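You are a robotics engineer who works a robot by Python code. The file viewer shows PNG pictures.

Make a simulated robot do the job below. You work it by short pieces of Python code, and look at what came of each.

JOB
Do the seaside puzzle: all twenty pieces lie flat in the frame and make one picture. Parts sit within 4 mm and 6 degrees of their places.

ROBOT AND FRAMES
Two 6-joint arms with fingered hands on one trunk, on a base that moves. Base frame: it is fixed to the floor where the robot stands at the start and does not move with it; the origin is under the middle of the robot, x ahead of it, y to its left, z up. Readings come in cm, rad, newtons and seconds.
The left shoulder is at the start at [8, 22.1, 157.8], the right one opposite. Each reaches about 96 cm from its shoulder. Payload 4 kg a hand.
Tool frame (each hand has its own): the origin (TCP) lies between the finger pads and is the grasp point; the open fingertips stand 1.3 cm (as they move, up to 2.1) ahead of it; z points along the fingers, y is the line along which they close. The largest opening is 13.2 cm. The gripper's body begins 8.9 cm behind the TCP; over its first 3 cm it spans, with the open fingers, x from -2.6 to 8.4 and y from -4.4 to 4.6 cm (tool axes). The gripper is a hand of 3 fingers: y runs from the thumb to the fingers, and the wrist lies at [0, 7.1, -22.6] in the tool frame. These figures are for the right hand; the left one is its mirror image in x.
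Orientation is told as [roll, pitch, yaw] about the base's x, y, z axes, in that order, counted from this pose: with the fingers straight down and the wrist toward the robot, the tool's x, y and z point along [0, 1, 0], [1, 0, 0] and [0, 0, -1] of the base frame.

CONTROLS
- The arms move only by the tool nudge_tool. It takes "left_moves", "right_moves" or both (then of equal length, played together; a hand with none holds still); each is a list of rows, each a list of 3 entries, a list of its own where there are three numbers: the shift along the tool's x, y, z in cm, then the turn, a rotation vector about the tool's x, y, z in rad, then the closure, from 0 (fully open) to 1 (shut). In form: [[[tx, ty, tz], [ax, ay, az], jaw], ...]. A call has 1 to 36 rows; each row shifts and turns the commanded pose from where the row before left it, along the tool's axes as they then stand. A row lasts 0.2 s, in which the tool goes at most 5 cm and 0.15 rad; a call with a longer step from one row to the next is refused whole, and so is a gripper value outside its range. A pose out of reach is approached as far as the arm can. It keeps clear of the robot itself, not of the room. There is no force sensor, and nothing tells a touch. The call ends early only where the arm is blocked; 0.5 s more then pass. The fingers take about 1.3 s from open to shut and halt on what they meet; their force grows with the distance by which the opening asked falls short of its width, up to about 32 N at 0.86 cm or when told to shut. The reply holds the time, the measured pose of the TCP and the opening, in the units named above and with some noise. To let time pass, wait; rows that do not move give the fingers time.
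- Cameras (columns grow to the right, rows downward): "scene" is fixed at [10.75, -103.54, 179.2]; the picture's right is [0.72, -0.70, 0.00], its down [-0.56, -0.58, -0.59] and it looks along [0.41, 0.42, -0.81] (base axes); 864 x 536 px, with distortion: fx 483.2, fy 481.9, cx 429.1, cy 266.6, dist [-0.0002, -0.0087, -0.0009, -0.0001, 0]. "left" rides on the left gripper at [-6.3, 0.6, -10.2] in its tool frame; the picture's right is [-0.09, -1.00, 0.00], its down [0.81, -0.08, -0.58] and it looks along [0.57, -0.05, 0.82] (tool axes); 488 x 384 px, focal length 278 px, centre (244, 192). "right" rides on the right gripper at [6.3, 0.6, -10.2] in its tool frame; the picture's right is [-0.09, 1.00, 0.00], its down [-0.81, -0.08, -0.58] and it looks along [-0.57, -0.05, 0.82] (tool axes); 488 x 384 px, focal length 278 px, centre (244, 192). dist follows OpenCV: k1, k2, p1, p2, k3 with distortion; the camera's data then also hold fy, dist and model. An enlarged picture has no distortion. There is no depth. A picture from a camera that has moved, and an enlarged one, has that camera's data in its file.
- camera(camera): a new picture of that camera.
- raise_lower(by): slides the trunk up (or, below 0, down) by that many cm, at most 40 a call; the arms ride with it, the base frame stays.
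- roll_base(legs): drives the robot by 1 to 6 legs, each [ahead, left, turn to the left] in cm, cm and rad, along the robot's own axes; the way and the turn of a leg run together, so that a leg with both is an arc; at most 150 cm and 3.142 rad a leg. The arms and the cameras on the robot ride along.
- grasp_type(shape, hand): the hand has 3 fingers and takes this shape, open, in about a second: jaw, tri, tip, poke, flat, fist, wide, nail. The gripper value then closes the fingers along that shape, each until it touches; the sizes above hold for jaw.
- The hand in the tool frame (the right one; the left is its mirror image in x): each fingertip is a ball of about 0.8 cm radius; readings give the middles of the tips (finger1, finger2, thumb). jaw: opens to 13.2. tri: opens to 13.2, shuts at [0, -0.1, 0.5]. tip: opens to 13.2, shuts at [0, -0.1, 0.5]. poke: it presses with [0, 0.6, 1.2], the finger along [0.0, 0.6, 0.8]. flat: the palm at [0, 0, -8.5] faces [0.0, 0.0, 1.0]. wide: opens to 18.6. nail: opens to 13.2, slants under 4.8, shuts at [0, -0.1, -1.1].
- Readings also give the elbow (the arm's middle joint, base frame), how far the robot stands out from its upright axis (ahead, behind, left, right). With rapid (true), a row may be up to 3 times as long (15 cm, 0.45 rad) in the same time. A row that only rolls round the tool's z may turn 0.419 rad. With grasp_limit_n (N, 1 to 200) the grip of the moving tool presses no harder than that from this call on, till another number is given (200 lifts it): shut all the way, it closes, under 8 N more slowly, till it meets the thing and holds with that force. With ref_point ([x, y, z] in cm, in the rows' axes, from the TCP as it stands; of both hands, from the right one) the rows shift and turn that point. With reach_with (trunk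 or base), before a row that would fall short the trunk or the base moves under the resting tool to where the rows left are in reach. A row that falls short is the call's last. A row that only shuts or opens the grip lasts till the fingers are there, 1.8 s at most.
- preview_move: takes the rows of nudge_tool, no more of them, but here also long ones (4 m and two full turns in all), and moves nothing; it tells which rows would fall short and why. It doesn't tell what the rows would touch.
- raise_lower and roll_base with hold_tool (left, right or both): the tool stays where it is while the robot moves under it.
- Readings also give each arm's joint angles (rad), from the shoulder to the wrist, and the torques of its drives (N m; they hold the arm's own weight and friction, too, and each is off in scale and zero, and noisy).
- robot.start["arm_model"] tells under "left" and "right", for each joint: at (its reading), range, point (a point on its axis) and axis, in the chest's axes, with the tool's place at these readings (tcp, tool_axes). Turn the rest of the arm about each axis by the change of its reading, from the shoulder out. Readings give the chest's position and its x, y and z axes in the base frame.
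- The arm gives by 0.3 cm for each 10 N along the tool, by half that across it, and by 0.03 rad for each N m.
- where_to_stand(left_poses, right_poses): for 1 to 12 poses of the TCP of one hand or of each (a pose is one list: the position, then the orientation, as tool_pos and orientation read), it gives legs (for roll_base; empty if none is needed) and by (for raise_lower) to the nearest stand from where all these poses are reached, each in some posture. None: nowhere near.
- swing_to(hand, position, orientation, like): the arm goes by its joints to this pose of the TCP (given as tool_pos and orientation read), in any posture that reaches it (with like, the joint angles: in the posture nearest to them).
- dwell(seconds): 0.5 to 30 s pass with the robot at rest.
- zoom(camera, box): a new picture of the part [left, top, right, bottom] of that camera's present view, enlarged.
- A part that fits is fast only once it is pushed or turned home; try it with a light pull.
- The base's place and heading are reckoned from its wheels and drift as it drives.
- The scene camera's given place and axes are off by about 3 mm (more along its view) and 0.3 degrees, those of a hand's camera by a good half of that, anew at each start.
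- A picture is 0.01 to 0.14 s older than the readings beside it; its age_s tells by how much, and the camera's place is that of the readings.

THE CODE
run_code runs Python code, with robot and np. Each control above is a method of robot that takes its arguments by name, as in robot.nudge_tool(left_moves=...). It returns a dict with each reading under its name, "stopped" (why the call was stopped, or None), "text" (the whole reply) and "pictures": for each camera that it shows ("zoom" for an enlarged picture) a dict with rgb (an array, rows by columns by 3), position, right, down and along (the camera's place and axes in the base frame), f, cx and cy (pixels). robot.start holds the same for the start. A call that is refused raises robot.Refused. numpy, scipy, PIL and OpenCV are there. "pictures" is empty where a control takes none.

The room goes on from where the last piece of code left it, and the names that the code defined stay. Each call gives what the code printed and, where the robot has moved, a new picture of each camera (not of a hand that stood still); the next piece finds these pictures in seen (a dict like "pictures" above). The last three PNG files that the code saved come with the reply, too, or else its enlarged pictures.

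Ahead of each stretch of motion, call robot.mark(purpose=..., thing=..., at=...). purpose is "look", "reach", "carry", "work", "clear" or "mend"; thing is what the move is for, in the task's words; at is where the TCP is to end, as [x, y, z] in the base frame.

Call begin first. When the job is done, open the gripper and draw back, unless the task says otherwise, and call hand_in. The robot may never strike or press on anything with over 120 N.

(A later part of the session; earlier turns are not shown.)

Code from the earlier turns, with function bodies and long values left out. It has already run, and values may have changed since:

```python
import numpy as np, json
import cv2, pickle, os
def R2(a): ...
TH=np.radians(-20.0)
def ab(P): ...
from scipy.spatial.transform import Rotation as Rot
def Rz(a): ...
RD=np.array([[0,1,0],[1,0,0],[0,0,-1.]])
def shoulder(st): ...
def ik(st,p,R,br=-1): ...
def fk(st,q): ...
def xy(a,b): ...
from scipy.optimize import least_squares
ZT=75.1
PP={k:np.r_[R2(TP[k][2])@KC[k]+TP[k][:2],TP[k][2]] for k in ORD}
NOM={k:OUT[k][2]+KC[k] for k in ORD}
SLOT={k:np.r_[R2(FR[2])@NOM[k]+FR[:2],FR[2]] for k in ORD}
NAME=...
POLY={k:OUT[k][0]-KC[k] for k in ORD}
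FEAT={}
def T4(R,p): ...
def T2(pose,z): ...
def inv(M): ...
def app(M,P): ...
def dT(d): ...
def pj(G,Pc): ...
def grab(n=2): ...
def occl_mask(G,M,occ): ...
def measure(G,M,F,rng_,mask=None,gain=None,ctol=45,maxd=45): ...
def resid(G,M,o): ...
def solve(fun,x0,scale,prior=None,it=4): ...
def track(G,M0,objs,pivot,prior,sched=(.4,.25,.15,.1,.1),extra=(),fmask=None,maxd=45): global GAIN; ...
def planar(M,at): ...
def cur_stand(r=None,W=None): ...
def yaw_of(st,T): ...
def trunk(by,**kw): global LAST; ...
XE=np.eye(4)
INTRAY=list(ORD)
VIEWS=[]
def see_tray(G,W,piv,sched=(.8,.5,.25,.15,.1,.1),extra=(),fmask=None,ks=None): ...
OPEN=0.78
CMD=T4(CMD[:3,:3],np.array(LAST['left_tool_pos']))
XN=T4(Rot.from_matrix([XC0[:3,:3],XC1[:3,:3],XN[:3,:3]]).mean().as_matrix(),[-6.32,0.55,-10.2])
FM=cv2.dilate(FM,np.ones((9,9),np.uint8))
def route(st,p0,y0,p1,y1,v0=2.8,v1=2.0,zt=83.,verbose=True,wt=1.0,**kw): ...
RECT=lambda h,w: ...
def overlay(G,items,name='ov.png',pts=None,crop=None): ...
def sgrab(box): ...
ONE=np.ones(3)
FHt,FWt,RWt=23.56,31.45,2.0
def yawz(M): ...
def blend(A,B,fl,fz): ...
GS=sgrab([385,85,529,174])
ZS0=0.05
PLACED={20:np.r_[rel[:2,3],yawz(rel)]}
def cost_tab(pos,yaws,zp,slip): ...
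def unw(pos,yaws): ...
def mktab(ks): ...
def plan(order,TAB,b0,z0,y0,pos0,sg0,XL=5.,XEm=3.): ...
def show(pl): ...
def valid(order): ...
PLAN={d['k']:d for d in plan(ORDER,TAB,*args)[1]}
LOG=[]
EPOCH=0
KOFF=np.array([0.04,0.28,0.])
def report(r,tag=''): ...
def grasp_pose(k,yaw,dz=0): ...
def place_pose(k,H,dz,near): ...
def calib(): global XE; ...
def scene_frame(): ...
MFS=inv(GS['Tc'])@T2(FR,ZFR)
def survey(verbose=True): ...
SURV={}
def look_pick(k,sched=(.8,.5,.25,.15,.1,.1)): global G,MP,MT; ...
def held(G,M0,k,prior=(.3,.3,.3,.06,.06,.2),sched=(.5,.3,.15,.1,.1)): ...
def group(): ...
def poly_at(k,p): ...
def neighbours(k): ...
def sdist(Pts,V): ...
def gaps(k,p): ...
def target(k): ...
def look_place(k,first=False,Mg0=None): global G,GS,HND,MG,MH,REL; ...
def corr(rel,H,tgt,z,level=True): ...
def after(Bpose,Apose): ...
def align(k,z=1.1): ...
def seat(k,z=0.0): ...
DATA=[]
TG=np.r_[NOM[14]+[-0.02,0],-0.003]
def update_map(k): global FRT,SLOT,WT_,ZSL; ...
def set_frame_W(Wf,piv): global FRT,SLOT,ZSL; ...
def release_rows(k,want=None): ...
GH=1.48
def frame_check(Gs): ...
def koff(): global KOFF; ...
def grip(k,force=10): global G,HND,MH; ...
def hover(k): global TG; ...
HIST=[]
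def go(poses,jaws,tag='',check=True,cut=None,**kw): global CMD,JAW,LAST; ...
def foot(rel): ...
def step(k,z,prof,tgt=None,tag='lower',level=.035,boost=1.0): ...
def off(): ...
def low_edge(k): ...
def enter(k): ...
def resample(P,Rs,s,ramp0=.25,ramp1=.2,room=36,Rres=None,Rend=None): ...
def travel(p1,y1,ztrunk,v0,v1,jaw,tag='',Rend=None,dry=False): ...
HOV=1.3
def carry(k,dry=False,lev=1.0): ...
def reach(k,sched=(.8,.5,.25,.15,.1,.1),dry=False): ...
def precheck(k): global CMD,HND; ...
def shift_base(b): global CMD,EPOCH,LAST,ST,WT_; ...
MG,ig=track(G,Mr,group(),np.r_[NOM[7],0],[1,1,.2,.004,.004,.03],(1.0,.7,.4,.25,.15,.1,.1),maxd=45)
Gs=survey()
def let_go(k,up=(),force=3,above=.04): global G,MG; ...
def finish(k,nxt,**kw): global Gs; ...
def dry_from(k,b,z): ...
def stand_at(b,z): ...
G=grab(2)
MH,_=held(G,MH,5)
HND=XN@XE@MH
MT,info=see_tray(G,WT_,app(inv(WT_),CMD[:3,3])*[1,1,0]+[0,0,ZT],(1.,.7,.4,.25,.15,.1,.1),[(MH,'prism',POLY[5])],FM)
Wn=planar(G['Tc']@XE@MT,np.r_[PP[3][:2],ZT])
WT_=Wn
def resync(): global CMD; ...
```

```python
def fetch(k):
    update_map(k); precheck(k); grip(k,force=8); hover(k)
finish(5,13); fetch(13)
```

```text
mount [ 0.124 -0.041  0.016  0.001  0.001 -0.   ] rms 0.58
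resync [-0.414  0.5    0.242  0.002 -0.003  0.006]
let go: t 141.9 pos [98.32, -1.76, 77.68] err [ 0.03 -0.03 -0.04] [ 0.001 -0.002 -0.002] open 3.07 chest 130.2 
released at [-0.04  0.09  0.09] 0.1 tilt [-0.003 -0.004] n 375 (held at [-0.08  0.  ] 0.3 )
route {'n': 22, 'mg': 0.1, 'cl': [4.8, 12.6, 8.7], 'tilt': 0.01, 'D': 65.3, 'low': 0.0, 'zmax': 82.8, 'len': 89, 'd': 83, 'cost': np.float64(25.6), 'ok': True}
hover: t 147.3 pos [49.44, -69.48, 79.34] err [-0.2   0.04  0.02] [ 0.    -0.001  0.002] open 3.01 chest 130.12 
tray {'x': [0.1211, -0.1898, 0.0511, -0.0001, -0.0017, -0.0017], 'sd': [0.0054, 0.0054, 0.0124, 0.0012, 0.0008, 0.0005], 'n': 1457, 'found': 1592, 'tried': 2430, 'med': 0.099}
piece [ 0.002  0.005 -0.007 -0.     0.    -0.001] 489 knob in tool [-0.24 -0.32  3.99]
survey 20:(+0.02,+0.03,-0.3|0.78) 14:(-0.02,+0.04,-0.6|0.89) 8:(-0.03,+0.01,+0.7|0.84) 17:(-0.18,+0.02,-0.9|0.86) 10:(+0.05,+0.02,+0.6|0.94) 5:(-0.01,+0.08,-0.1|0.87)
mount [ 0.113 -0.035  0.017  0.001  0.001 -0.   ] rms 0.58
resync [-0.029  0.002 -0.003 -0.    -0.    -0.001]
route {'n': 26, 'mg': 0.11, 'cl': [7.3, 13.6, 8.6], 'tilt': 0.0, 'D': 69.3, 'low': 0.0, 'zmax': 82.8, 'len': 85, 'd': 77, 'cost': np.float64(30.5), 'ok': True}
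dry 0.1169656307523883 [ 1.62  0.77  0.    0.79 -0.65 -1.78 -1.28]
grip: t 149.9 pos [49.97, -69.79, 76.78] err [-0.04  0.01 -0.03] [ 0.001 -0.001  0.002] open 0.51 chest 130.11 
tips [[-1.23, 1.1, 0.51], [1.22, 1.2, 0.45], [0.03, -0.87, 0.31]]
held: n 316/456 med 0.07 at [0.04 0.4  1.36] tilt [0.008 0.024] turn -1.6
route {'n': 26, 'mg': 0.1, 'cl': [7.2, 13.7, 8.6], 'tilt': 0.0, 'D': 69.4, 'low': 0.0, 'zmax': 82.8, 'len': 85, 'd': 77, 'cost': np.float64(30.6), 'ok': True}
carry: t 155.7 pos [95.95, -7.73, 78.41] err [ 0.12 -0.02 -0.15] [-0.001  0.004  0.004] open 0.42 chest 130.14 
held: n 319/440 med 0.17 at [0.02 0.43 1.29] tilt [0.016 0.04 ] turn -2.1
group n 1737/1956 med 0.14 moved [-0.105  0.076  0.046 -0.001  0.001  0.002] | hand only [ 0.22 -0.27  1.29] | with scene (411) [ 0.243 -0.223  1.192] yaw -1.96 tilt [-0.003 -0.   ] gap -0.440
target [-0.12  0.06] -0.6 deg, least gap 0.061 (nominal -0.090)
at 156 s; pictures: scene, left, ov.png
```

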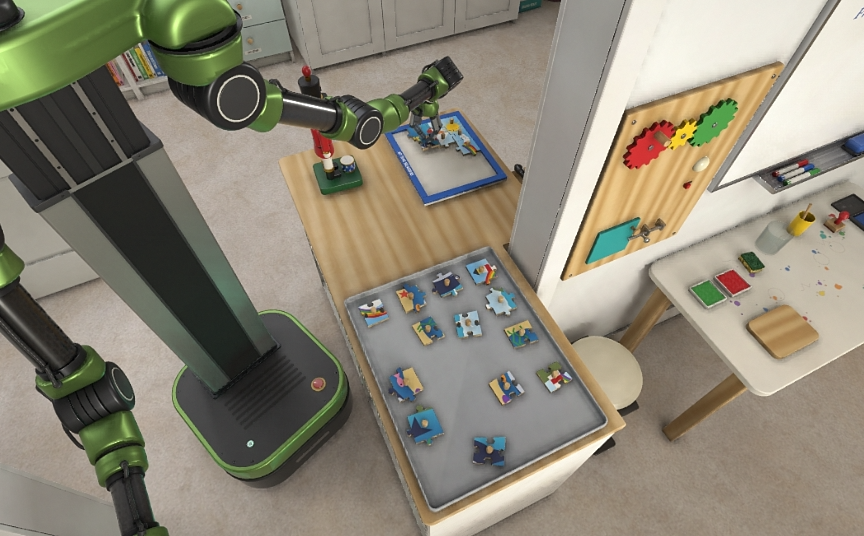

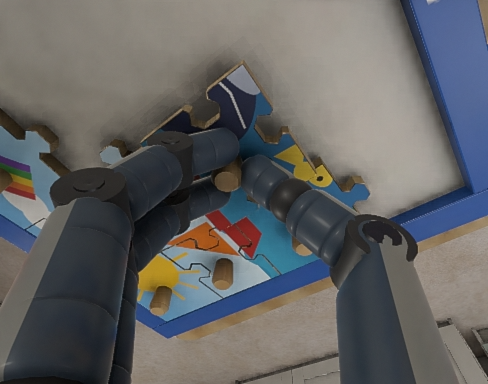

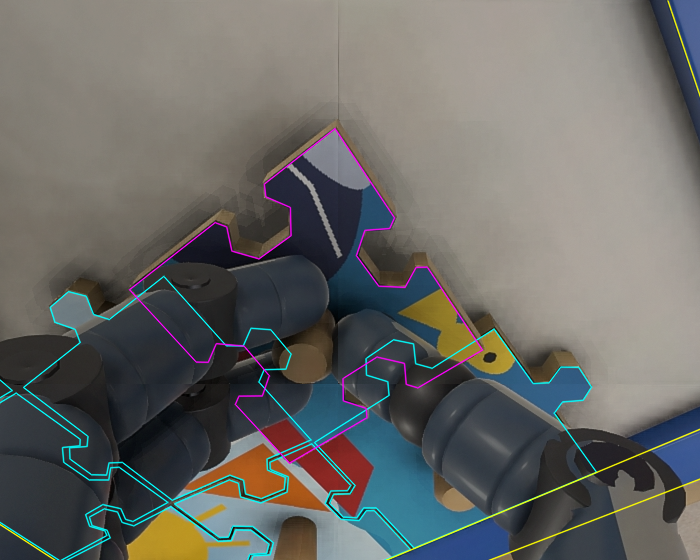

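```python
def target(k,w=.1):
    from scipy.optimize import minimize
    nom=np.r_[NOM[k],0]
    def f(x):
        g=gaps(k,nom+x*[1,1,.25]); soft=-np.log(np.exp(-g/.012).sum())*.012+.04
        return (x@x)*w+max(.13-soft,0)**2
    x=minimize(f,np.zeros(3),method='Nelder-Mead',options=dict(xatol=2e-3,fatol=1e-6,initial_simplex=np.vstack([np.zeros(3),-.05*np.eye(3)]))).x*[1,1,.25]
    print(f"target {x[:2].round(2)} {np.degrees(x[2]):.1f} deg, least gap {gaps(k,nom+x).min():.3f} (nominal {gaps(k,nom).min():.3f})"); return nom+x
def fgap(k): return gaps(k,foot(REL)).min()
def enter(k):
    tight=gaps(k,TG).min()
    if off()>min(.13,1.3*tight) or np.abs(REL[:2,2]).max()>.04:
        step(k,1.05,((.5,.35),(.9,.8),(1,1)))
        if off()>max(2*tight,.1): step(k,max(REL[2,3]-.1,.86-low_edge(k)),((.6,.5),(1,1)),level=.06,boost=1.2)
    assert off()<.22
    step(k,0.45,((.85,.04),(1,.2),(1,.65),(1,1)),level=.07,boost=1.2)
    ok=REL[2,3]<.6 and np.abs(REL[:2,2]).max()<.05
    print('entered' if ok else 'NOT ENTERED'); return ok
TG=target(13,.02); OK=enter(13)
```

```text
target [-0.13  0.08] -0.9 deg, least gap 0.067 (nominal -0.090)
lower: t 157.3 pos [95.69, -7.3, 78.38] err [ 0.13  0.01 -0.03] [0.001 0.005 0.005] open 0.42 chest 130.13 
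held: n 314/440 med 0.17 at [0.03 0.43 1.3 ] tilt [0.016 0.043] turn -0.1
group n 1683/1926 med 0.14 moved [ 0.075  0.001 -0.131 -0.001 -0.003 -0.   ] | hand only [-0.23  0.04  1.27] | with scene (401) [-0.207  0.078  1.16 ] yaw -0.94 tilt [-0.    -0.002] gap 0.008
  asked [-0.38  0.3  -0.14]  missed by [-0.07 -0.    0.11] -0.01 foot gap 0.008
lower: t 158.3 pos [95.59, -7.25, 78.01] err [-0.05  0.08  0.31] [0.003 0.002 0.003] open 0.49 chest 130.24 
held: n 313/431 med 0.09 at [0.07 0.51 1.3 ] tilt [-0.019  0.07 ] turn 0.2
group n 1570/1912 med 0.15 moved [ 0.051 -0.13  -0.356 -0.002  0.001  0.   ] | hand only [-0.11  0.15  0.91] | with scene (421) [-0.109  0.165  0.87 ] yaw -0.75 tilt [ 0.002 -0.048] gap 0.012
  asked [ 0.09  0.   -0.71]  missed by [0.01 0.08 0.42] 0.18 foot gap -0.009
NOT ENTERED
at 158 s; pictures: scene, left, ov.png
```

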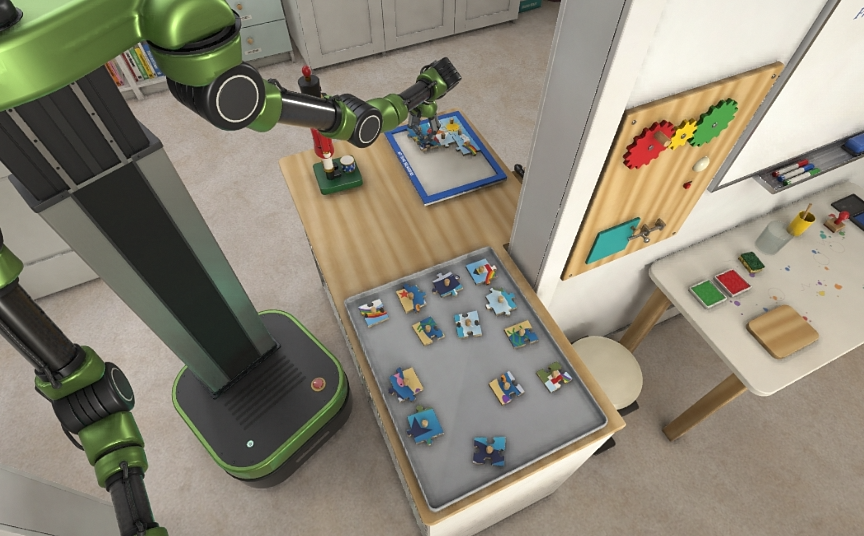

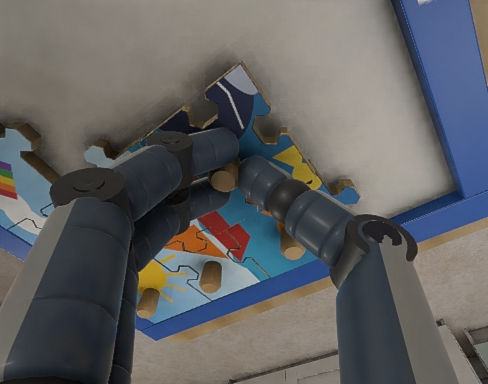

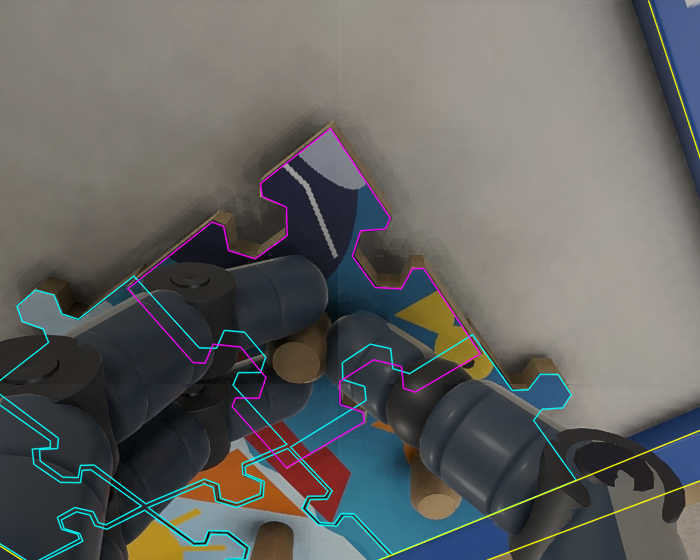

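```python
robot.mark(purpose="mend",thing=NAME[13],at=(CMD[:3,3]+[0,0,.6]).round(1).tolist())
def nudge_frame(k,du,dv,dz,dyaw=0,prof=((.3,.6),(1,1)),tag='adjust'):
    A=CMD.copy(); d=R2(FRT[2]+yawz(WT_))@np.array([du,dv]); c=(A@HND)[:3,3]
    poses=[T4(Rz(dyaw*a),c-Rz(dyaw*a)@c+np.array([a*d[0],a*d[1],b*dz]))@A for a,b in prof]
    go(poses,[1.]*len(poses),tag); look_place(k,Mg0=after(poses[-1],A)); print('  foot',(foot(REL)[:2]-NOM[k]).round(2),'gap',fgap(k).round(3))
nudge_frame(13,0,-.06,.6)
def survey_hand(k):
    """places of the neighbours from the hand picture"""
    ex=[(MH,'prism',POLY[k])]+[(MG@T2(p,ZS0),'knob',None) for p in PLACED.values()]; out=[]
    for j in neighbours(k):
        M_,i_=track(G,MG@T2(PLACED[j],ZS0),[(FEAT[j],np.eye(4),True)],np.zeros(3),[.2,.2,.003,.0005,.0005,.03],(.2,.12,.1),ex,FM)
        if M_ is not None: out.append(f"{j}: {i_['x'][:2].round(2)} {np.degrees(i_['x'][5]):.1f} n {i_['n']}")
    print('neighbours moved',out)
survey_hand(13)
```

```text
adjust: t 159.3 pos [95.62, -7.39, 78.33] err [-0.   -0.    0.03] [-0.     0.003  0.002] open 0.42 chest 130.09 
held: n 283/432 med 0.13 at [0.08 0.48 1.35] tilt [-0.013  0.073] turn -0.4
group n 855/1944 med 0.19 moved [ 0.052  0.091  0.121  0.004 -0.012  0.001] | hand only [-0.17  0.03  1.34] | with scene (163) [-0.162  0.022  1.345] yaw -1.25 tilt [ 0.023 -0.035] gap 0.022
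  foot [-0.17  0.04] gap 0.022
neighbours moved ['14: [-0.    0.16] 0.0 n 298', '17: [0.09 0.03] -0.4 n 46', '5: [0.   0.17] -0.2 n 149']
at 159 s; pictures: scene, ov.png
```

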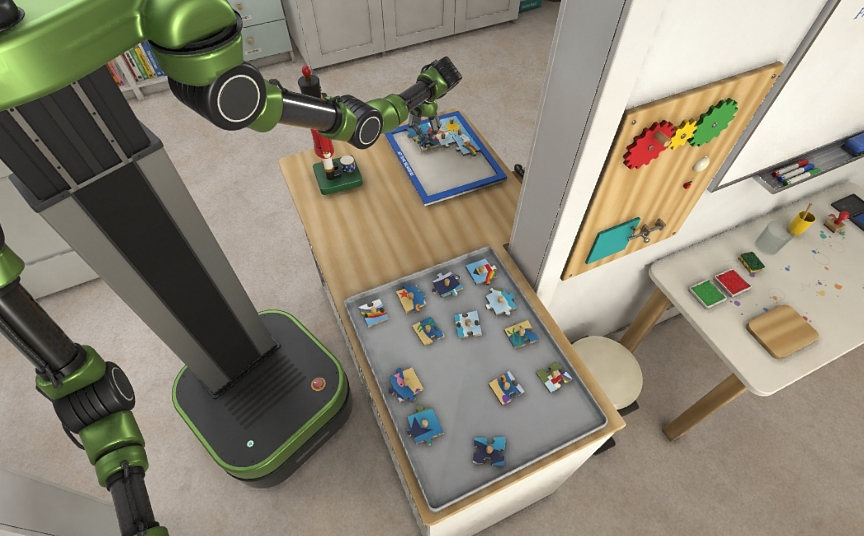

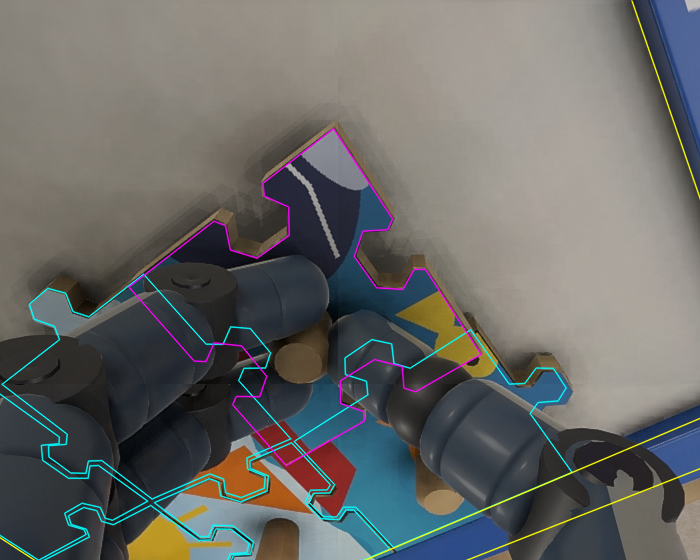

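```python
def look_place(k,first=False,Mg0=None):
    global G,MH,MG,REL,HND,GS
    G=grab(2); MH,ih=held(G,MH,k,(.2,.2,.2,.05,.05,.1),(.3,.2,.15,.1,.1)); piv=np.r_[NOM[k],0]
    Mr=inv(G['Tc']@XE)@WT_@T2(FRT,ZSL); ex=[(MH,'prism',POLY[k])]; cands=[]
    for M0,sch in ([] if Mg0 is None else [(Mg0,(.3,.2,.15,.1,.1))])+[(Mr,(.6,.4,.25,.15,.1,.1)),(Mr,(1.,.8,.6,.4,.3,.25,.15,.1,.1))]:
        M_,ig=track(G,M0,group(),piv,[.5,.5,.3,.006,.006,.02],sch,ex,FM,maxd=35); cands.append((ig['n'],M_,ig))
        if ig['n']>.75*ig['tried']: break
    _,MG,ig=max(cands,key=lambda c:c[0]); rel_h=inv(MG)@MH
    u,v=pj(dict(f=483.2,cx=429.1,cy=266.6),app(MFS,piv)); GS=sgrab([int(u-72),int(v-50),int(u+72),int(v+39)])
    x=np.zeros(12); Pv=T4(np.eye(3),piv); Mg0_,Mh0_=MG,MH; mg=lambda x:Mg0_@Pv@dT(x[:6])@inv(Pv); mh=lambda x:Mh0_@dT(x[6:])
    up=(G['Tc']@XE)[2,:3]
    for rg in (.2,.12,.1):
        os_=measure(GS,MFS@inv(mg(x))@mh(x),FEAT[k],rg,cv2.dilate(occl_mask(GS,None,[(MFS@inv(mg(x))@mh(x),'knob',None)]),np.ones((5,5),np.uint8)),ONE*.8,maxd=300,ctol=35)
        def fun(x):
            r=[resid(G,mg(x),ig['O']),resid(G,mh(x),ih['O']),np.cross(mg(x)[:3,2],up)/.004*.3]; w=[ig['O']['w']*min(1,600/len(ig['O']['w'])),ih['O']['w'],np.full(3,10.)]
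            if os_ is not None and len(os_['w'])>40: r.append(resid(GS,MFS@inv(mg(x))@mh(x),os_)); w.append(os_['w']*.5)
            return np.concatenate(r),np.concatenate(w)
        x,sd,r=solve(fun,x,.35,[.3,.3,.3,.01,.01,.02,.2,.2,.2,.03,.03,.03])
    MG,MH=mg(x),mh(x); REL=inv(MG)@MH; HND=XN@XE@MH; ns=0 if os_ is None else len(os_['w'])
    print(f"group {ig['n']}/{ig['tried']} | hand only {(rel_h[:3,3]-piv).round(2)} | with scene ({ns}) {(REL[:3,3]-piv).round(3)} yaw {np.degrees(yawz(REL)):.2f} tilt {REL[:2,2].round(3)}")
    overlay(G,[(MG@T2(p,ZS0),POLY[j],(0,255,255)) for j,p in PLACED.items()]+[(MH,POLY[k],(255,0,255)),(MG,RECT(FHt,FWt),(255,255,0)),(MG,RECT(FHt+2*RWt,FWt+2*RWt),(255,255,0))],crop=(200,40,780,520))
    assert ig['n']>.6*ig['tried'] and ih['n']>.5*ih['tried']
look_place(13,True); survey_hand(13); print((foot(REL)[:2]-NOM[13]).round(2),fgap(13))
```

```text
held: n 284/432 med 0.12 at [0.08 0.48 1.35] tilt [-0.013  0.071] turn 0.0
group 1614/1927 | hand only [-0.04  0.02  1.11] | with scene (423) [-0.031  0.027  1.076] yaw -1.21 tilt [ 0.005 -0.033]
neighbours moved ['14: [-0.    0.01] 0.1 n 349', '17: [0.06 0.02] -0.1 n 64', '5: [0.01 0.01] -0.2 n 227']
[-0.03  0.04] -0.029734676166646042
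at 159 s; pictures: ov.png
```

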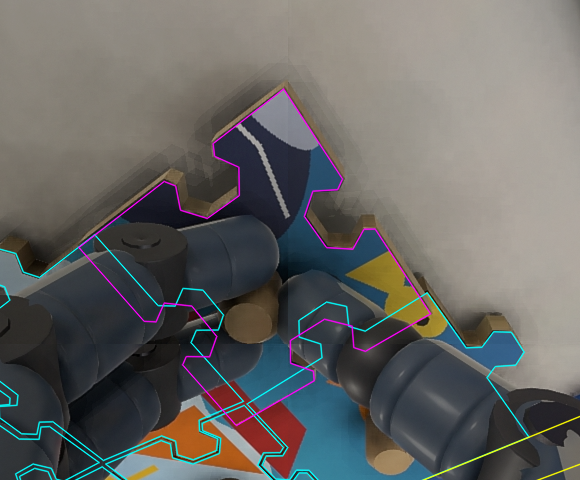

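```python
JI=[0,1,3,4,5,6]
def play_states(dd):
    e=np.zeros(7); out=[]
    for H_ in HIST:
        qs=np.array(H_['qs'])
        for dq in np.diff(qs,axis=0): e=np.clip(e-dq,-dd,dd)     # e = actual - commanded
        out.append(e.copy())
    return out
def fkT(st,q): p,R,*_=fk(st,q); return T4(R,p)
def play_res(d6,show_=False):
    dd=np.zeros(7); dd[JI]=np.abs(d6); es=play_states(dd); r=[]
    for D_ in DATA:
        if 'h' not in D_ or D_.get('bad'): continue
        H_=HIST[D_['h']]; q0=H_['qs'][0]+es[D_['h']-1]; q1=H_['qs'][-1]+es[D_['h']]; X_=XN@XE
        pred=inv(fkT(H_['st'],q0))@fkT(H_['st'],q1); meas=X_@D_['g0']@inv(D_['g1'])@inv(X_); Er=inv(pred)@meas
        t=H_['qs'][0]*0; Rw=Rz(-FRT[2])@fkT(H_['st'],q1)[:3,:3]; tt=Rw@app(Er,np.array([0,0,1.4]))-Rw@np.array([0,0,1.4]); w=Rw@Rot.from_matrix(Er[:3,:3]).as_rotvec()
        if show_: print(D_['k'],tt.round(3),w.round(4))
        r+= [tt/[.025,.025,.04],w/.002]
    return np.concatenate(r)
DATA[-1]['bad']=True
print('no model',np.sqrt(np.mean(play_res(np.zeros(6),True)**2)))
bestp=None
for tr in range(8):
    x0=np.abs(np.random.RandomState(tr).randn(6))*np.array([.0005,.0005,.001,.002,.002,.002])
    s_=least_squares(play_res,x0,x_scale=1e-3,diff_step=1e-2,loss='soft_l1')
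    if bestp is None or s_.cost<bestp.cost: bestp=s_
print(np.abs(bestp.x).round(5),np.sqrt(np.mean(play_res(bestp.x,True)**2)))
```

```text
8 [-0.036 -0.02  -0.012] [-0.0007 -0.0032  0.001 ]
8 [-0.032  0.04  -0.025] [0.     0.0003 0.0028]
17 [ 0.002 -0.022 -0.12 ] [0.0013 0.0019 0.0031]
17 [-0.024  0.063 -0.026] [-0.0008 -0.0005  0.0021]
10 [ 0.031 -0.007 -0.094] [-0.0016 -0.0003  0.0003]
10 [ 0.006 -0.043 -0.019] [-0.      0.001   0.0005]
5 [ 0.031 -0.066 -0.076] [-0.0035 -0.0045  0.0018]
5 [-0.016 -0.043 -0.017] [ 0.0007 -0.0005  0.0022]
13 [-0.076 -0.008  0.131] [0.0018 0.0025 0.0003]
no model 1.3252177840633772
8 [-0.016 -0.048 -0.007] [-0.003  -0.0045  0.0012]
8 [-0.015  0.066 -0.015] [ 0.0014 -0.0008  0.0063]
17 [-0.007 -0.023 -0.13 ] [0.0012 0.002  0.0031]
17 [-0.013  0.057 -0.015] [-0.0008 -0.0007  0.002 ]
10 [ 0.049 -0.035 -0.092] [-0.0016 -0.0004 -0.0003]
10 [-0.008 -0.021 -0.019] [-0.      0.001   0.0008]
5 [-0.007  0.002 -0.059] [ 0.     -0.0023  0.0018]
5 [-0.025 -0.035 -0.02 ] [ 0.0006 -0.0005  0.0024]
13 [-0.083 -0.011  0.123] [0.0017 0.0026 0.0003]
[2.00e-04 8.00e-05 0.00e+00 3.79e-03 0.00e+00 2.21e-03] 1.343716957664351
at 159 s; pictures: none, as the robot has not moved
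```

```python
robot.mark(purpose="carry",thing=NAME[13],at=(CMD[:3,3]-[0,0,1.]).round(1).tolist())
TG=TG+[0.015,0,0]
step(13,0.9,((.6,.5),(1,1)),level=.06)
if fgap(13)>0.015 or off()<.08:
    step(13,0.5,((.85,.1),(1,.5),(1,1)),level=.07)
```

```text
lower: t 159.7 pos [95.68, -7.38, 78.15] err [ 0.13 -0.05  0.02] [-0.     0.003 -0.003] open 0.42 chest 130.09 
held: n 285/432 med 0.12 at [0.08 0.48 1.35] tilt [-0.013  0.069] turn 0.0
group 1623/1931 | hand only [-0.1   0.05  1.01] | with scene (425) [-0.098  0.062  0.983] yaw -1.21 tilt [ 0.004 -0.032]
  asked [-0.09  0.04 -0.18]  missed by [ 0.02 -0.    0.08] -0.28 foot gap 0.038
lower: t 160.8 pos [95.64, -7.46, 77.54] err [ 0.11 -0.14 -0.1 ] [-0.005 -0.002  0.001] open 0.43 chest 130.09 
held: n 290/431 med 0.11 at [0.08 0.49 1.34] tilt [-0.014  0.061] turn -0.1
group 1617/1953 | hand only [-0.07  0.01  0.48] | with scene (419) [-0.072  0.032  0.428] yaw -0.95 tilt [-0.008 -0.028]
  asked [-0.02  0.   -0.48]  missed by [ 0.05 -0.04 -0.07] -0.02 foot gap 0.009
at 161 s; pictures: scene, left, ov.png
```

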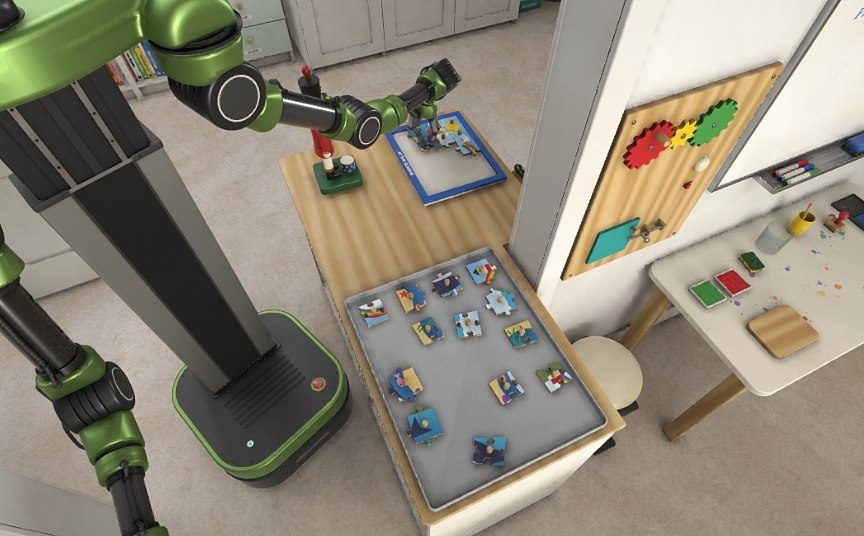

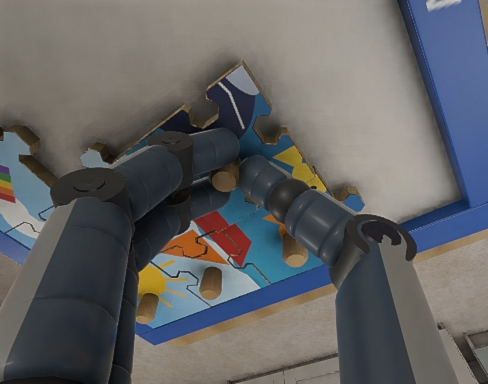

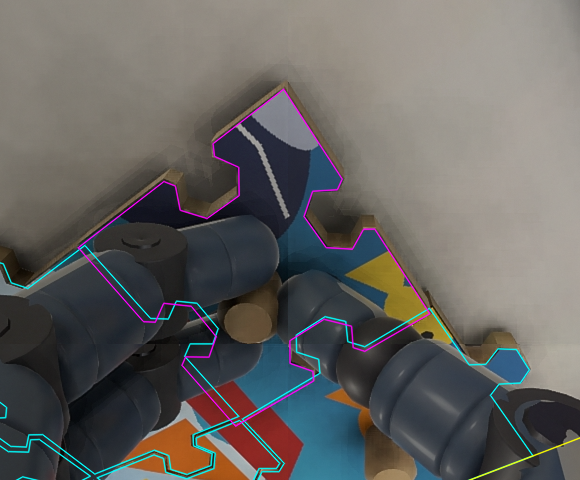

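```python
TG=np.r_[NOM[13]+[0.08,0.02],0.002]
step(13,0.28,((.5,.5),(1,1)),level=.06)
TG=np.r_[NOM[13]+[0.0,0.02],0]
finish(13,7)
```

```text
lower: t 161.5 pos [95.68, -7.45, 77.44] err [ 0.02 -0.06 -0.06] [-0.005  0.001  0.001] open 0.43 chest 130.1 
held: n 299/430 med 0.08 at [0.07 0.49 1.34] tilt [-0.008  0.057] turn -0.1
group 1592/1939 | hand only [0.02 0.01 0.2 ] | with scene (412) [0.045 0.016 0.134] yaw -0.02 tilt [-0.    -0.028]
  asked [ 0.15 -0.02 -0.15]  missed by [-0.03  0.01 -0.15] -0.13 foot gap -0.133
mount [ 0.106 -0.05   0.015  0.001  0.001 -0.001] rms 0.59
resync [ 0.03  -0.012 -0.001  0.     0.    -0.   ]
let go: t 163.4 pos [95.67, -7.35, 77.61] err [ 0.02  0.05 -0.17] [-0.003  0.    -0.001] open 2.92 chest 130.09 
released at [-0.14  0.1   0.08] -0.4 tilt [ 0.    -0.001] n 390 (held at [0.05 0.03] -0.0 )
route {'n': 19, 'mg': 0.09, 'cl': [7.0, 7.4, 9.4], 'tilt': 0.01, 'D': 69.6, 'low': -0.0, 'zmax': 82.6, 'len': 73, 'd': 67, 'cost': np.float64(22.6), 'ok': True}
hover: t 168.3 pos [61.51, -64.74, 79.21] err [ 0.27 -0.03 -0.14] [-0.001 -0.002  0.001] open 2.92 chest 130.08 
tray {'x': [-0.0776, 0.0555, 0.0602, -0.0006, -0.0013, 0.0005], 'sd': [0.0049, 0.0062, 0.0107, 0.0005, 0.001, 0.0004], 'n': 1897, 'found': 2118, 'tried': 3009, 'med': 0.117}
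piece [-0.003  0.006  0.007 -0.    -0.    -0.   ] 389 knob in tool [-0.15  0.26  3.96]
survey 20:(+0.02,+0.03,-0.3|0.78) 14:(-0.01,+0.02,-0.4|0.92) 8:(-0.01,+0.01,+0.4|0.83) 17:(-0.05,-0.02,-0.8|0.86) 10:(+0.05,+0.02,+0.6|0.94) 5:(-0.03,+0.04,-0.8|0.90) 13:(-0.14,+0.06,-0.4|0.77)
at 168 s; pictures: scene, left, ov.png
```

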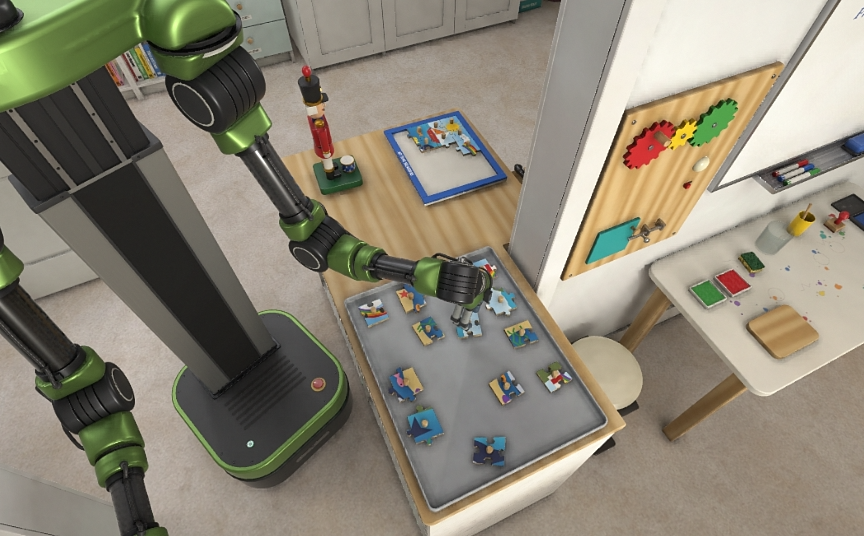

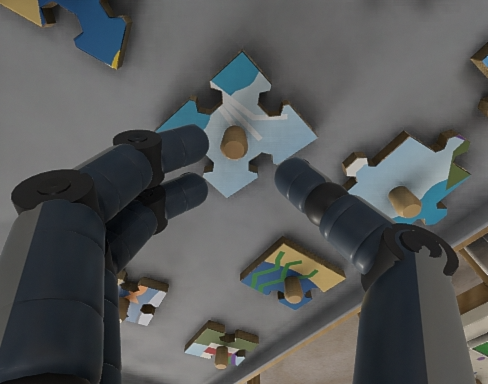

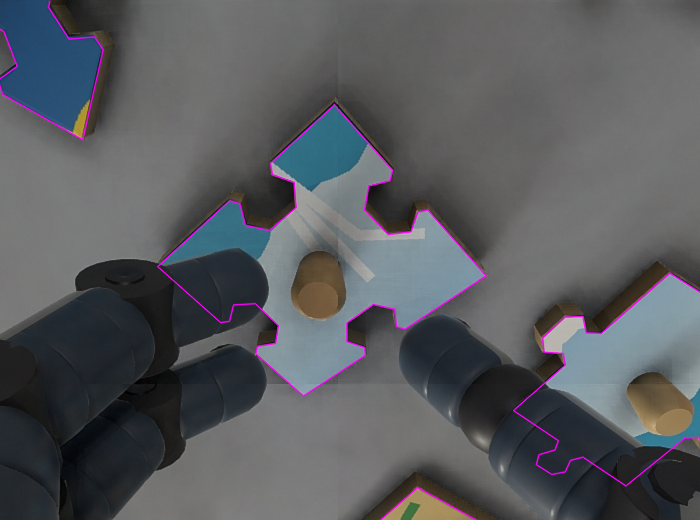

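```python
COMP=np.array([.03,.08])
def let_go(k,up=(),force=3,above=.04):
    global G,MG
    f=foot(REL); PLACED[k]=f.copy(); Rf=R2(FRT[2]+yawz(WT_)); comp=Rf.T@(CMD[:2,:2]@COMP); df=np.clip(TG[:2]-f[:2]+comp,-.1,.1); d=Rf@df; dz=min(ZS0+above-.3*low_edge(k)-REL[2,3],0)
    mv=lambda a,z:T4(np.eye(3),[a*d[0],a*d[1],z])@CMD; poses=[mv(.6,.6*dz),mv(1,dz),mv(1,dz),mv(1,dz+.3)]+[mv(1,dz+u) for u in up]
    robot.mark(purpose="clear",thing=NAME[k],at=poses[-1][:3,3].round(1).tolist()); A=CMD.copy()
    go(poses,[1.,1.]+[OPEN]*(len(poses)-2),'let go',grasp_limit_n=force)
    G=grab(2); others=[g for g in group() if g[0] is not FEAT[k]]; Mg=after(CMD,A); kn=[(Mg@T2(f,ZS0),'knob',None)]
    MG,ig=track(G,Mg,others,np.r_[NOM[k],0],[.2,.2,.1,.004,.004,.01],(.35,.25,.15,.1),kn,maxd=35)
    Mk,ik_=track(G,MG@T2(f,ZS0),[(FEAT[k],np.eye(4),True)],np.zeros(3),[.3,.3,.1,.03,.03,.05],(.3,.2,.12,.1)); r=inv(MG)@Mk
    print('released at',(r[:3,3]-np.r_[NOM[k],0]).round(2),round(np.degrees(yawz(r)),1),'tilt',r[:2,2].round(3),'n',ik_['n'],'slip in tool axes',(CMD[:2,:2].T@Rf@(r[:2,3]-f[:2]-df)).round(2))
    PLACED[k]=np.r_[r[:2,3],yawz(r)]
    return abs(r[2,3]-ZS0)<.2 and np.abs(r[:2,2]).max()<.04
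def see_tray(G,W,piv,sched=(.8,.5,.25,.15,.1,.1),extra=(),fmask=None,ks=None):
    M,info=track(G,inv(G['Tc']@XE)@W,[(FEAT[k],T2(PP[k],ZT),True) for k in (ks or INTRAY)],piv,[1,1,.5,.01,.01,.02],sched,extra,fmask,maxd=60)
    print('tray',info['x'][:3].round(2),info['n'],'/',info['tried']); return M,info
def enter(k):
    tight=gaps(k,TG).min()
    if off()>min(.1,tight) or np.abs(REL[:2,2]).max()>.04:
        step(k,1.05,((.5,.35),(.9,.8),(1,1)))
        if off()>max(1.2*tight,.07): step(k,max(REL[2,3]-.15,.84-low_edge(k)),((.6,.5),(1,1)),level=.06)
    assert off()<.22
    step(k,0.5,((.85,.06),(1,.3),(1,.75),(1,1)),level=.07)
    ok=REL[2,3]<.66 and np.abs(REL[:2,2]).max()<.05
    print('entered' if ok else 'NOT ENTERED'); return ok
fetch(7); OK=enter(7)
```

```text
mount [ 0.103 -0.045  0.019  0.001  0.001 -0.001] rms 0.58
resync [ 0.018  0.001 -0.019  0.    -0.     0.001]
route {'n': 18, 'mg': 0.22, 'cl': [10.2, 7.4, 9.0], 'tilt': 0.0, 'D': 63.4, 'low': 0.0, 'zmax': 82.6, 'len': 70, 'd': 62, 'cost': np.float64(19.3), 'ok': True}
dry 0.21493819458543362 [ 1.55  0.54  0.    1.19 -0.23 -1.08 -2.77]
grip: t 170.9 pos [61.06, -64.56, 76.76] err [-0.12  0.04 -0.08] [-0.001 -0.002  0.001] open 0.48 chest 130.07 
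tips [[-1.19, 0.78, 0.52], [1.28, 1.2, 0.47], [-0.01, -0.84, 0.31]]
held: n 245/274 med 0.06 at [0.09 0.36 1.32] tilt [-0.001  0.007] turn 0.8
route {'n': 18, 'mg': 0.2, 'cl': [10.1, 7.4, 9.0], 'tilt': 0.0, 'D': 63.6, 'low': 0.0, 'zmax': 82.6, 'len': 70, 'd': 63, 'cost': np.float64(19.4), 'ok': True}
carry: t 175.7 pos [100.06, -15.67, 78.54] err [ 0.06 -0.21  0.  ] [-0.001  0.001 -0.001] open 0.32 chest 130.15 
held: n 239/268 med 0.07 at [0.11 0.42 1.35] tilt [0.022 0.029] turn -0.8
group 1843/2130 | hand only [-0.14 -0.41  1.26] | with scene (311) [-0.12  -0.416  1.219] yaw -0.79 tilt [ 0.007 -0.02 ]
target [-0.04 -0.03] 0.2 deg, least gap 0.077 (nominal 0.042)
lower: t 176.3 pos [100.16, -15.17, 78.25] err [-0.03 -0.05 -0.12] [-0.003  0.001  0.   ] open 0.32 chest 130.15 
held: n 238/267 med 0.07 at [0.11 0.42 1.36] tilt [0.023 0.033] turn -0.1
group 1889/2206 | hand only [-0.08  0.03  1.1 ] | with scene (317) [-0.064  0.018  1.069] yaw 0.26 tilt [ 0.01  -0.021]
  asked [ 0.08  0.38 -0.17]  missed by [-0.03  0.05  0.02] 0.03 foot gap 0.028
lower: t 177.3 pos [100.25, -15.18, 78.16] err [ 0.05 -0.    0.36] [-0.001 -0.     0.002] open 0.29 chest 130.27 
held: n 236/266 med 0.06 at [0.11 0.44 1.34] tilt [0.025 0.046] turn -0.1
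group 1799/2145 | hand only [0.02 0.09 0.91] | with scene (326) [0.029 0.089 0.897] yaw 0.35 tilt [-0.    -0.032]
  asked [ 0.03 -0.05 -0.57]  missed by [0.07 0.13 0.4 ] 0.12 foot gap -0.049
NOT ENTERED
at 177 s; pictures: scene, left, ov.png
```

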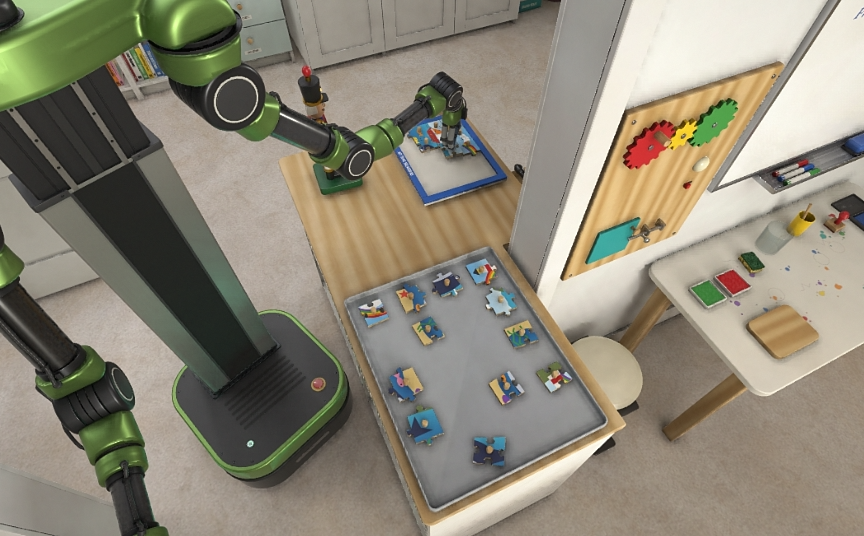

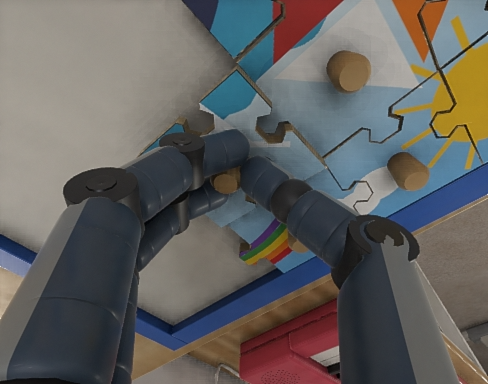

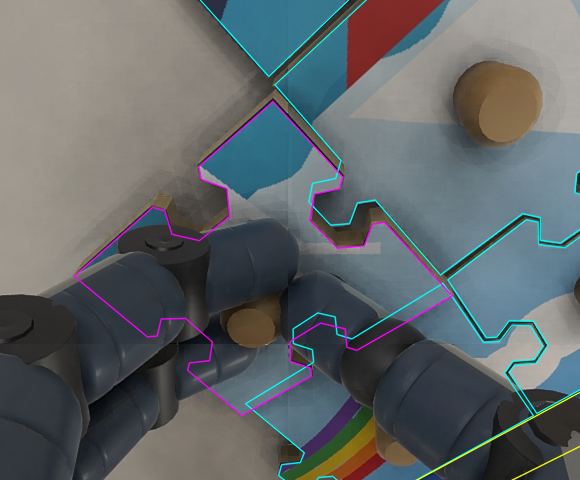

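```python
THK=0.85
def enter(k):
    tight=gaps(k,TG).min()
    for n in range(4):
        tilt=np.abs(REL[:2,2]).max()
        if fgap(k)>=max(.04,.55*tight) and tilt<.04 and (REL[2,3]<1.25 or fgap(k)>.075): break
        zc=ZS0+THK-(0 if tilt>.035 else low_edge(k))
        step(k,max(zc+.08,min(REL[2,3]-.08,zc+.22)),((.5,.35),(.9,.8),(1,1)) if off()>.2 else ((.65,.5),(1,1)))
    assert fgap(k)>.02
    step(k,0.52,((.85,.12),(1,.45),(1,.8),(1,1)),level=.07)
    ok=REL[2,3]<.68 and np.abs(REL[:2,2]).max()<.05
    print('entered' if ok else 'NOT ENTERED'); return ok
DATA[-1]['bad']=True
robot.mark(purpose="mend",thing=NAME[7],at=(CMD[:3,3]+[0,0,.55]).round(1).tolist())
nudge_frame(7,0.0,-.04,.58); survey_hand(7)
```

```text
adjust: t 178.1 pos [100.27, -15.16, 78.45] err [0.08 0.05 0.07] [0.    0.005 0.001] open 0.29 chest 130.18 
held: n 237/267 med 0.07 at [0.11 0.44 1.35] tilt [0.03  0.051] turn 0.1
group 1867/2201 | hand only [0.   0.02 1.18] | with scene (320) [0.011 0.014 1.151] yaw 0.38 tilt [-0.001 -0.039]
  foot [0.01 0.03] gap 0.019
neighbours moved ['8: [-0.01 -0.  ] -0.1 n 492', '17: [0.01 0.  ] 0.2 n 500', '10: [-0.01  0.01] -0.4 n 365', '13: [-0.01 -0.02] 0.7 n 76']
at 178 s; pictures: scene, ov.png
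```

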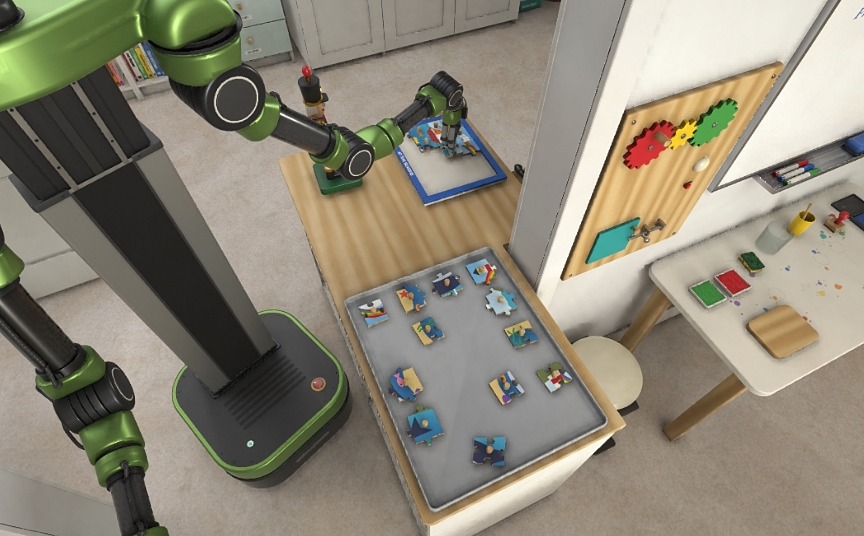

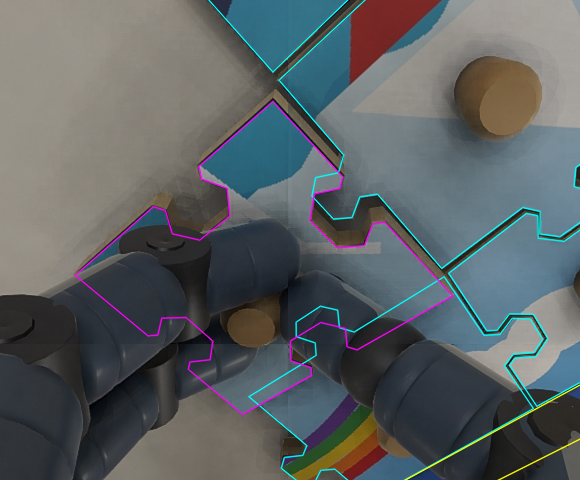

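```python
def fuse(k):
    ex=[(MH,'prism',POLY[k])]+[(MG@T2(p,ZS0),'knob',None) for p in PLACED.values()]; out=[]
    for j in neighbours(k):
        M_,i_=track(G,MG@T2(PLACED[j],ZS0),[(FEAT[j],np.eye(4),True)],np.zeros(3),[.06,.06,.003,.0005,.0005,.012],(.2,.12,.1),ex,FM)
        if M_ is None or i_['n']<60: continue
        w=i_['n']/(i_['n']+250); PLACED[j]=PLACED[j]+w*i_['x'][[0,1,5]]; out.append(f"{j}:{i_['x'][:2].round(2)},{np.degrees(i_['x'][5]):.1f},n{i_['n']}")
    print('neighbours',' '.join(out))
def hover(k):
    global TG
    carry(k); look_place(k,True); fuse(k); TG=target(k); VIEWS.append(dict(Tc=G['Tc'],M=MG,g='F',e=EPOCH,w=1))
robot.mark(purpose="carry",thing=NAME[7],at=(CMD[:3,3]-[0,0,1.]).round(1).tolist())
fuse(7); TG=target(7); OK=enter(7)
```

```text
neighbours 8:[-0.01 -0.  ],-0.1,n492 17:[0.01 0.  ],0.2,n500 10:[-0.01  0.01],-0.4,n363 13:[ 0. -0.],0.1,n71
target [-0.03 -0.02] 0.2 deg, least gap 0.081 (nominal 0.051)
lower: t 178.9 pos [100.12, -15.21, 78.3] err [-0.04 -0.02  0.01] [-0.002 -0.    -0.002] open 0.29 chest 130.19 
held: n 236/267 med 0.06 at [0.1  0.44 1.35] tilt [0.031 0.052] turn -0.0
group 1874/2155 | hand only [-0.02 -0.02  1.05] | with scene (336) [-0.013 -0.026  1.038] yaw 0.03 tilt [-0.001 -0.001]
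  asked [-0.04 -0.03 -0.08] level missed by [ 0.01 -0.01 -0.03] -0.21 foot gap 0.058
lower: t 180.0 pos [100.29, -15.24, 77.85] err [ 0.15 -0.07  0.08] [-0.002  0.002  0.002] open 0.29 chest 130.19 
held: n 234/267 med 0.07 at [0.1  0.44 1.34] tilt [0.033 0.05 ] turn -0.1
group 1800/2070 | hand only [ 0.01 -0.02  0.61] | with scene (341) [ 0.012 -0.02   0.598] yaw 0.33 tilt [0.004 0.   ]
  asked [-0.02  0.01 -0.52]  missed by [0.04 0.   0.08] 0.08 foot gap 0.051
entered
at 180 s; pictures: scene, left, ov.png
```

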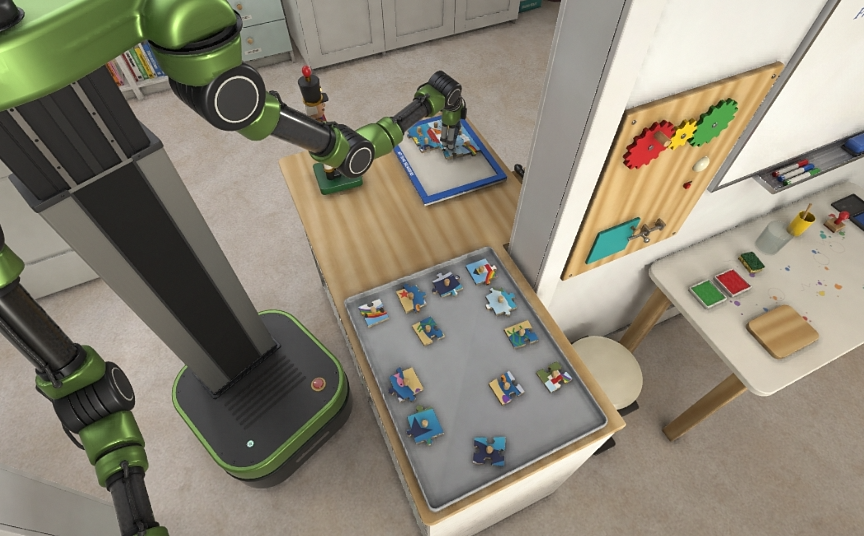

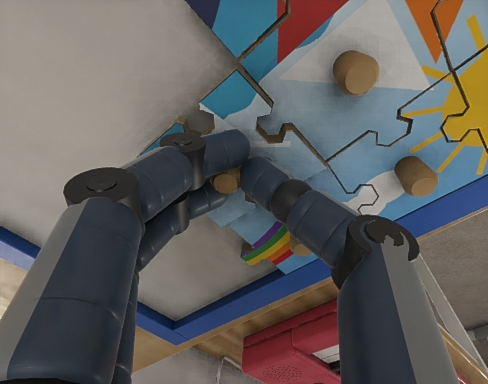

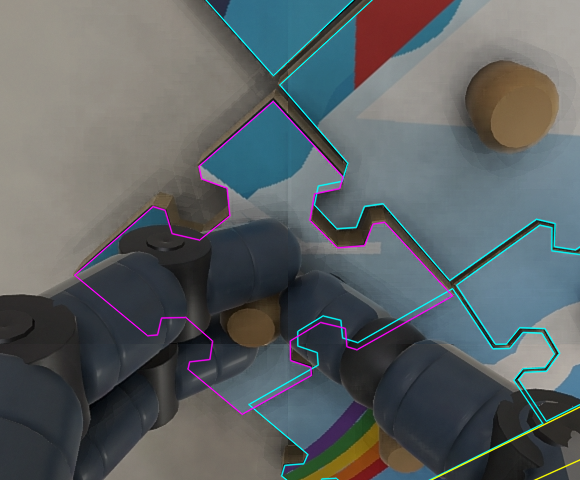

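```python
def finish(k,nxt,**kw):
    global Gs,TG
    VIEWS.append(dict(Tc=G['Tc'],M=MG,g='F',e=EPOCH,w=.7)); update_map(nxt if nxt else k); koff(); TG=np.r_[NOM[k],0]
    assert let_go(k,**kw)
    if nxt: reach(nxt); Gs=survey(); PLACED.update(SURV); SURV.clear()
finish(7,16); fetch(16); OK=enter(16)
```

```text
mount [ 0.102 -0.039  0.03   0.001  0.001 -0.001] rms 0.59
resync [ 0.007 -0.012  0.014  0.    -0.    -0.   ]
let go: t 182.0 pos [100.11, -15.23, 77.67] err [ 0.02 -0.01  0.09] [-0.    -0.     0.002] open 3.15 chest 130.18 
released at [ 0.02 -0.    0.08] 0.4 tilt [-0.005 -0.001] n 339 slip in tool axes [-0.02 -0.09]
route {'n': 18, 'mg': 0.1, 'cl': [9.9, 20.0, 8.6], 'tilt': 0.01, 'D': 64.1, 'low': 0.0, 'zmax': 82.6, 'len': 69, 'd': 63, 'cost': np.float64(19.4), 'ok': True}
Traceback (most recent call last):
  File "code76", line 6, in finish
    if nxt: reach(nxt); Gs=survey(); PLACED.update(SURV); SURV.clear()
            ~~~~~^^^^^
  File "code56", line 38, in reach
    travel(p1,d['py'],d['pz'],2.0,1.0,OPEN,'hover'); look_pick(k,sched)
    ~~~~~~^^^^^^^^^^^^^^^^^^^^^^^^^^^^^^^^^^^^^^^^^
  File "code56", line 24, in travel
    go([WT_@T4(R,p) for p,R in zip(Pr,Rr)],[jaw]*len(Pr),tag)
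    ~~^^^^^^^^^^^^^^^^^^^^^^^^^^^^^^^^^^^^^^^^^^^^^^^^^^^^^^^
  File "code55", line 10, in go
    if not pv.startswith('every row is in reach'): raise RuntimeError(pv)
                                                   ^^^^^^^^^^^^^^^^^^^^^^
RuntimeError: left hand would fall short: row 13, 14, 15, 16, 17, 18 (row 13: the arm would meet the robot's body; short by 1.6 cm and 0.035 rad; another posture of the arm reaches the last pose; with reach_with the robot looks for a place from which the rows are in reach)
left fingertips at the last pose, as now bent (base frame): [[44.7, -44.7, 78.8], [43.2, -46.6, 78.8], [47.8, -48.6, 78.9]]
at 182 s; pictures: scene, left, 571_zoom.png, 572_zoom.png, 573_zoom.png
```

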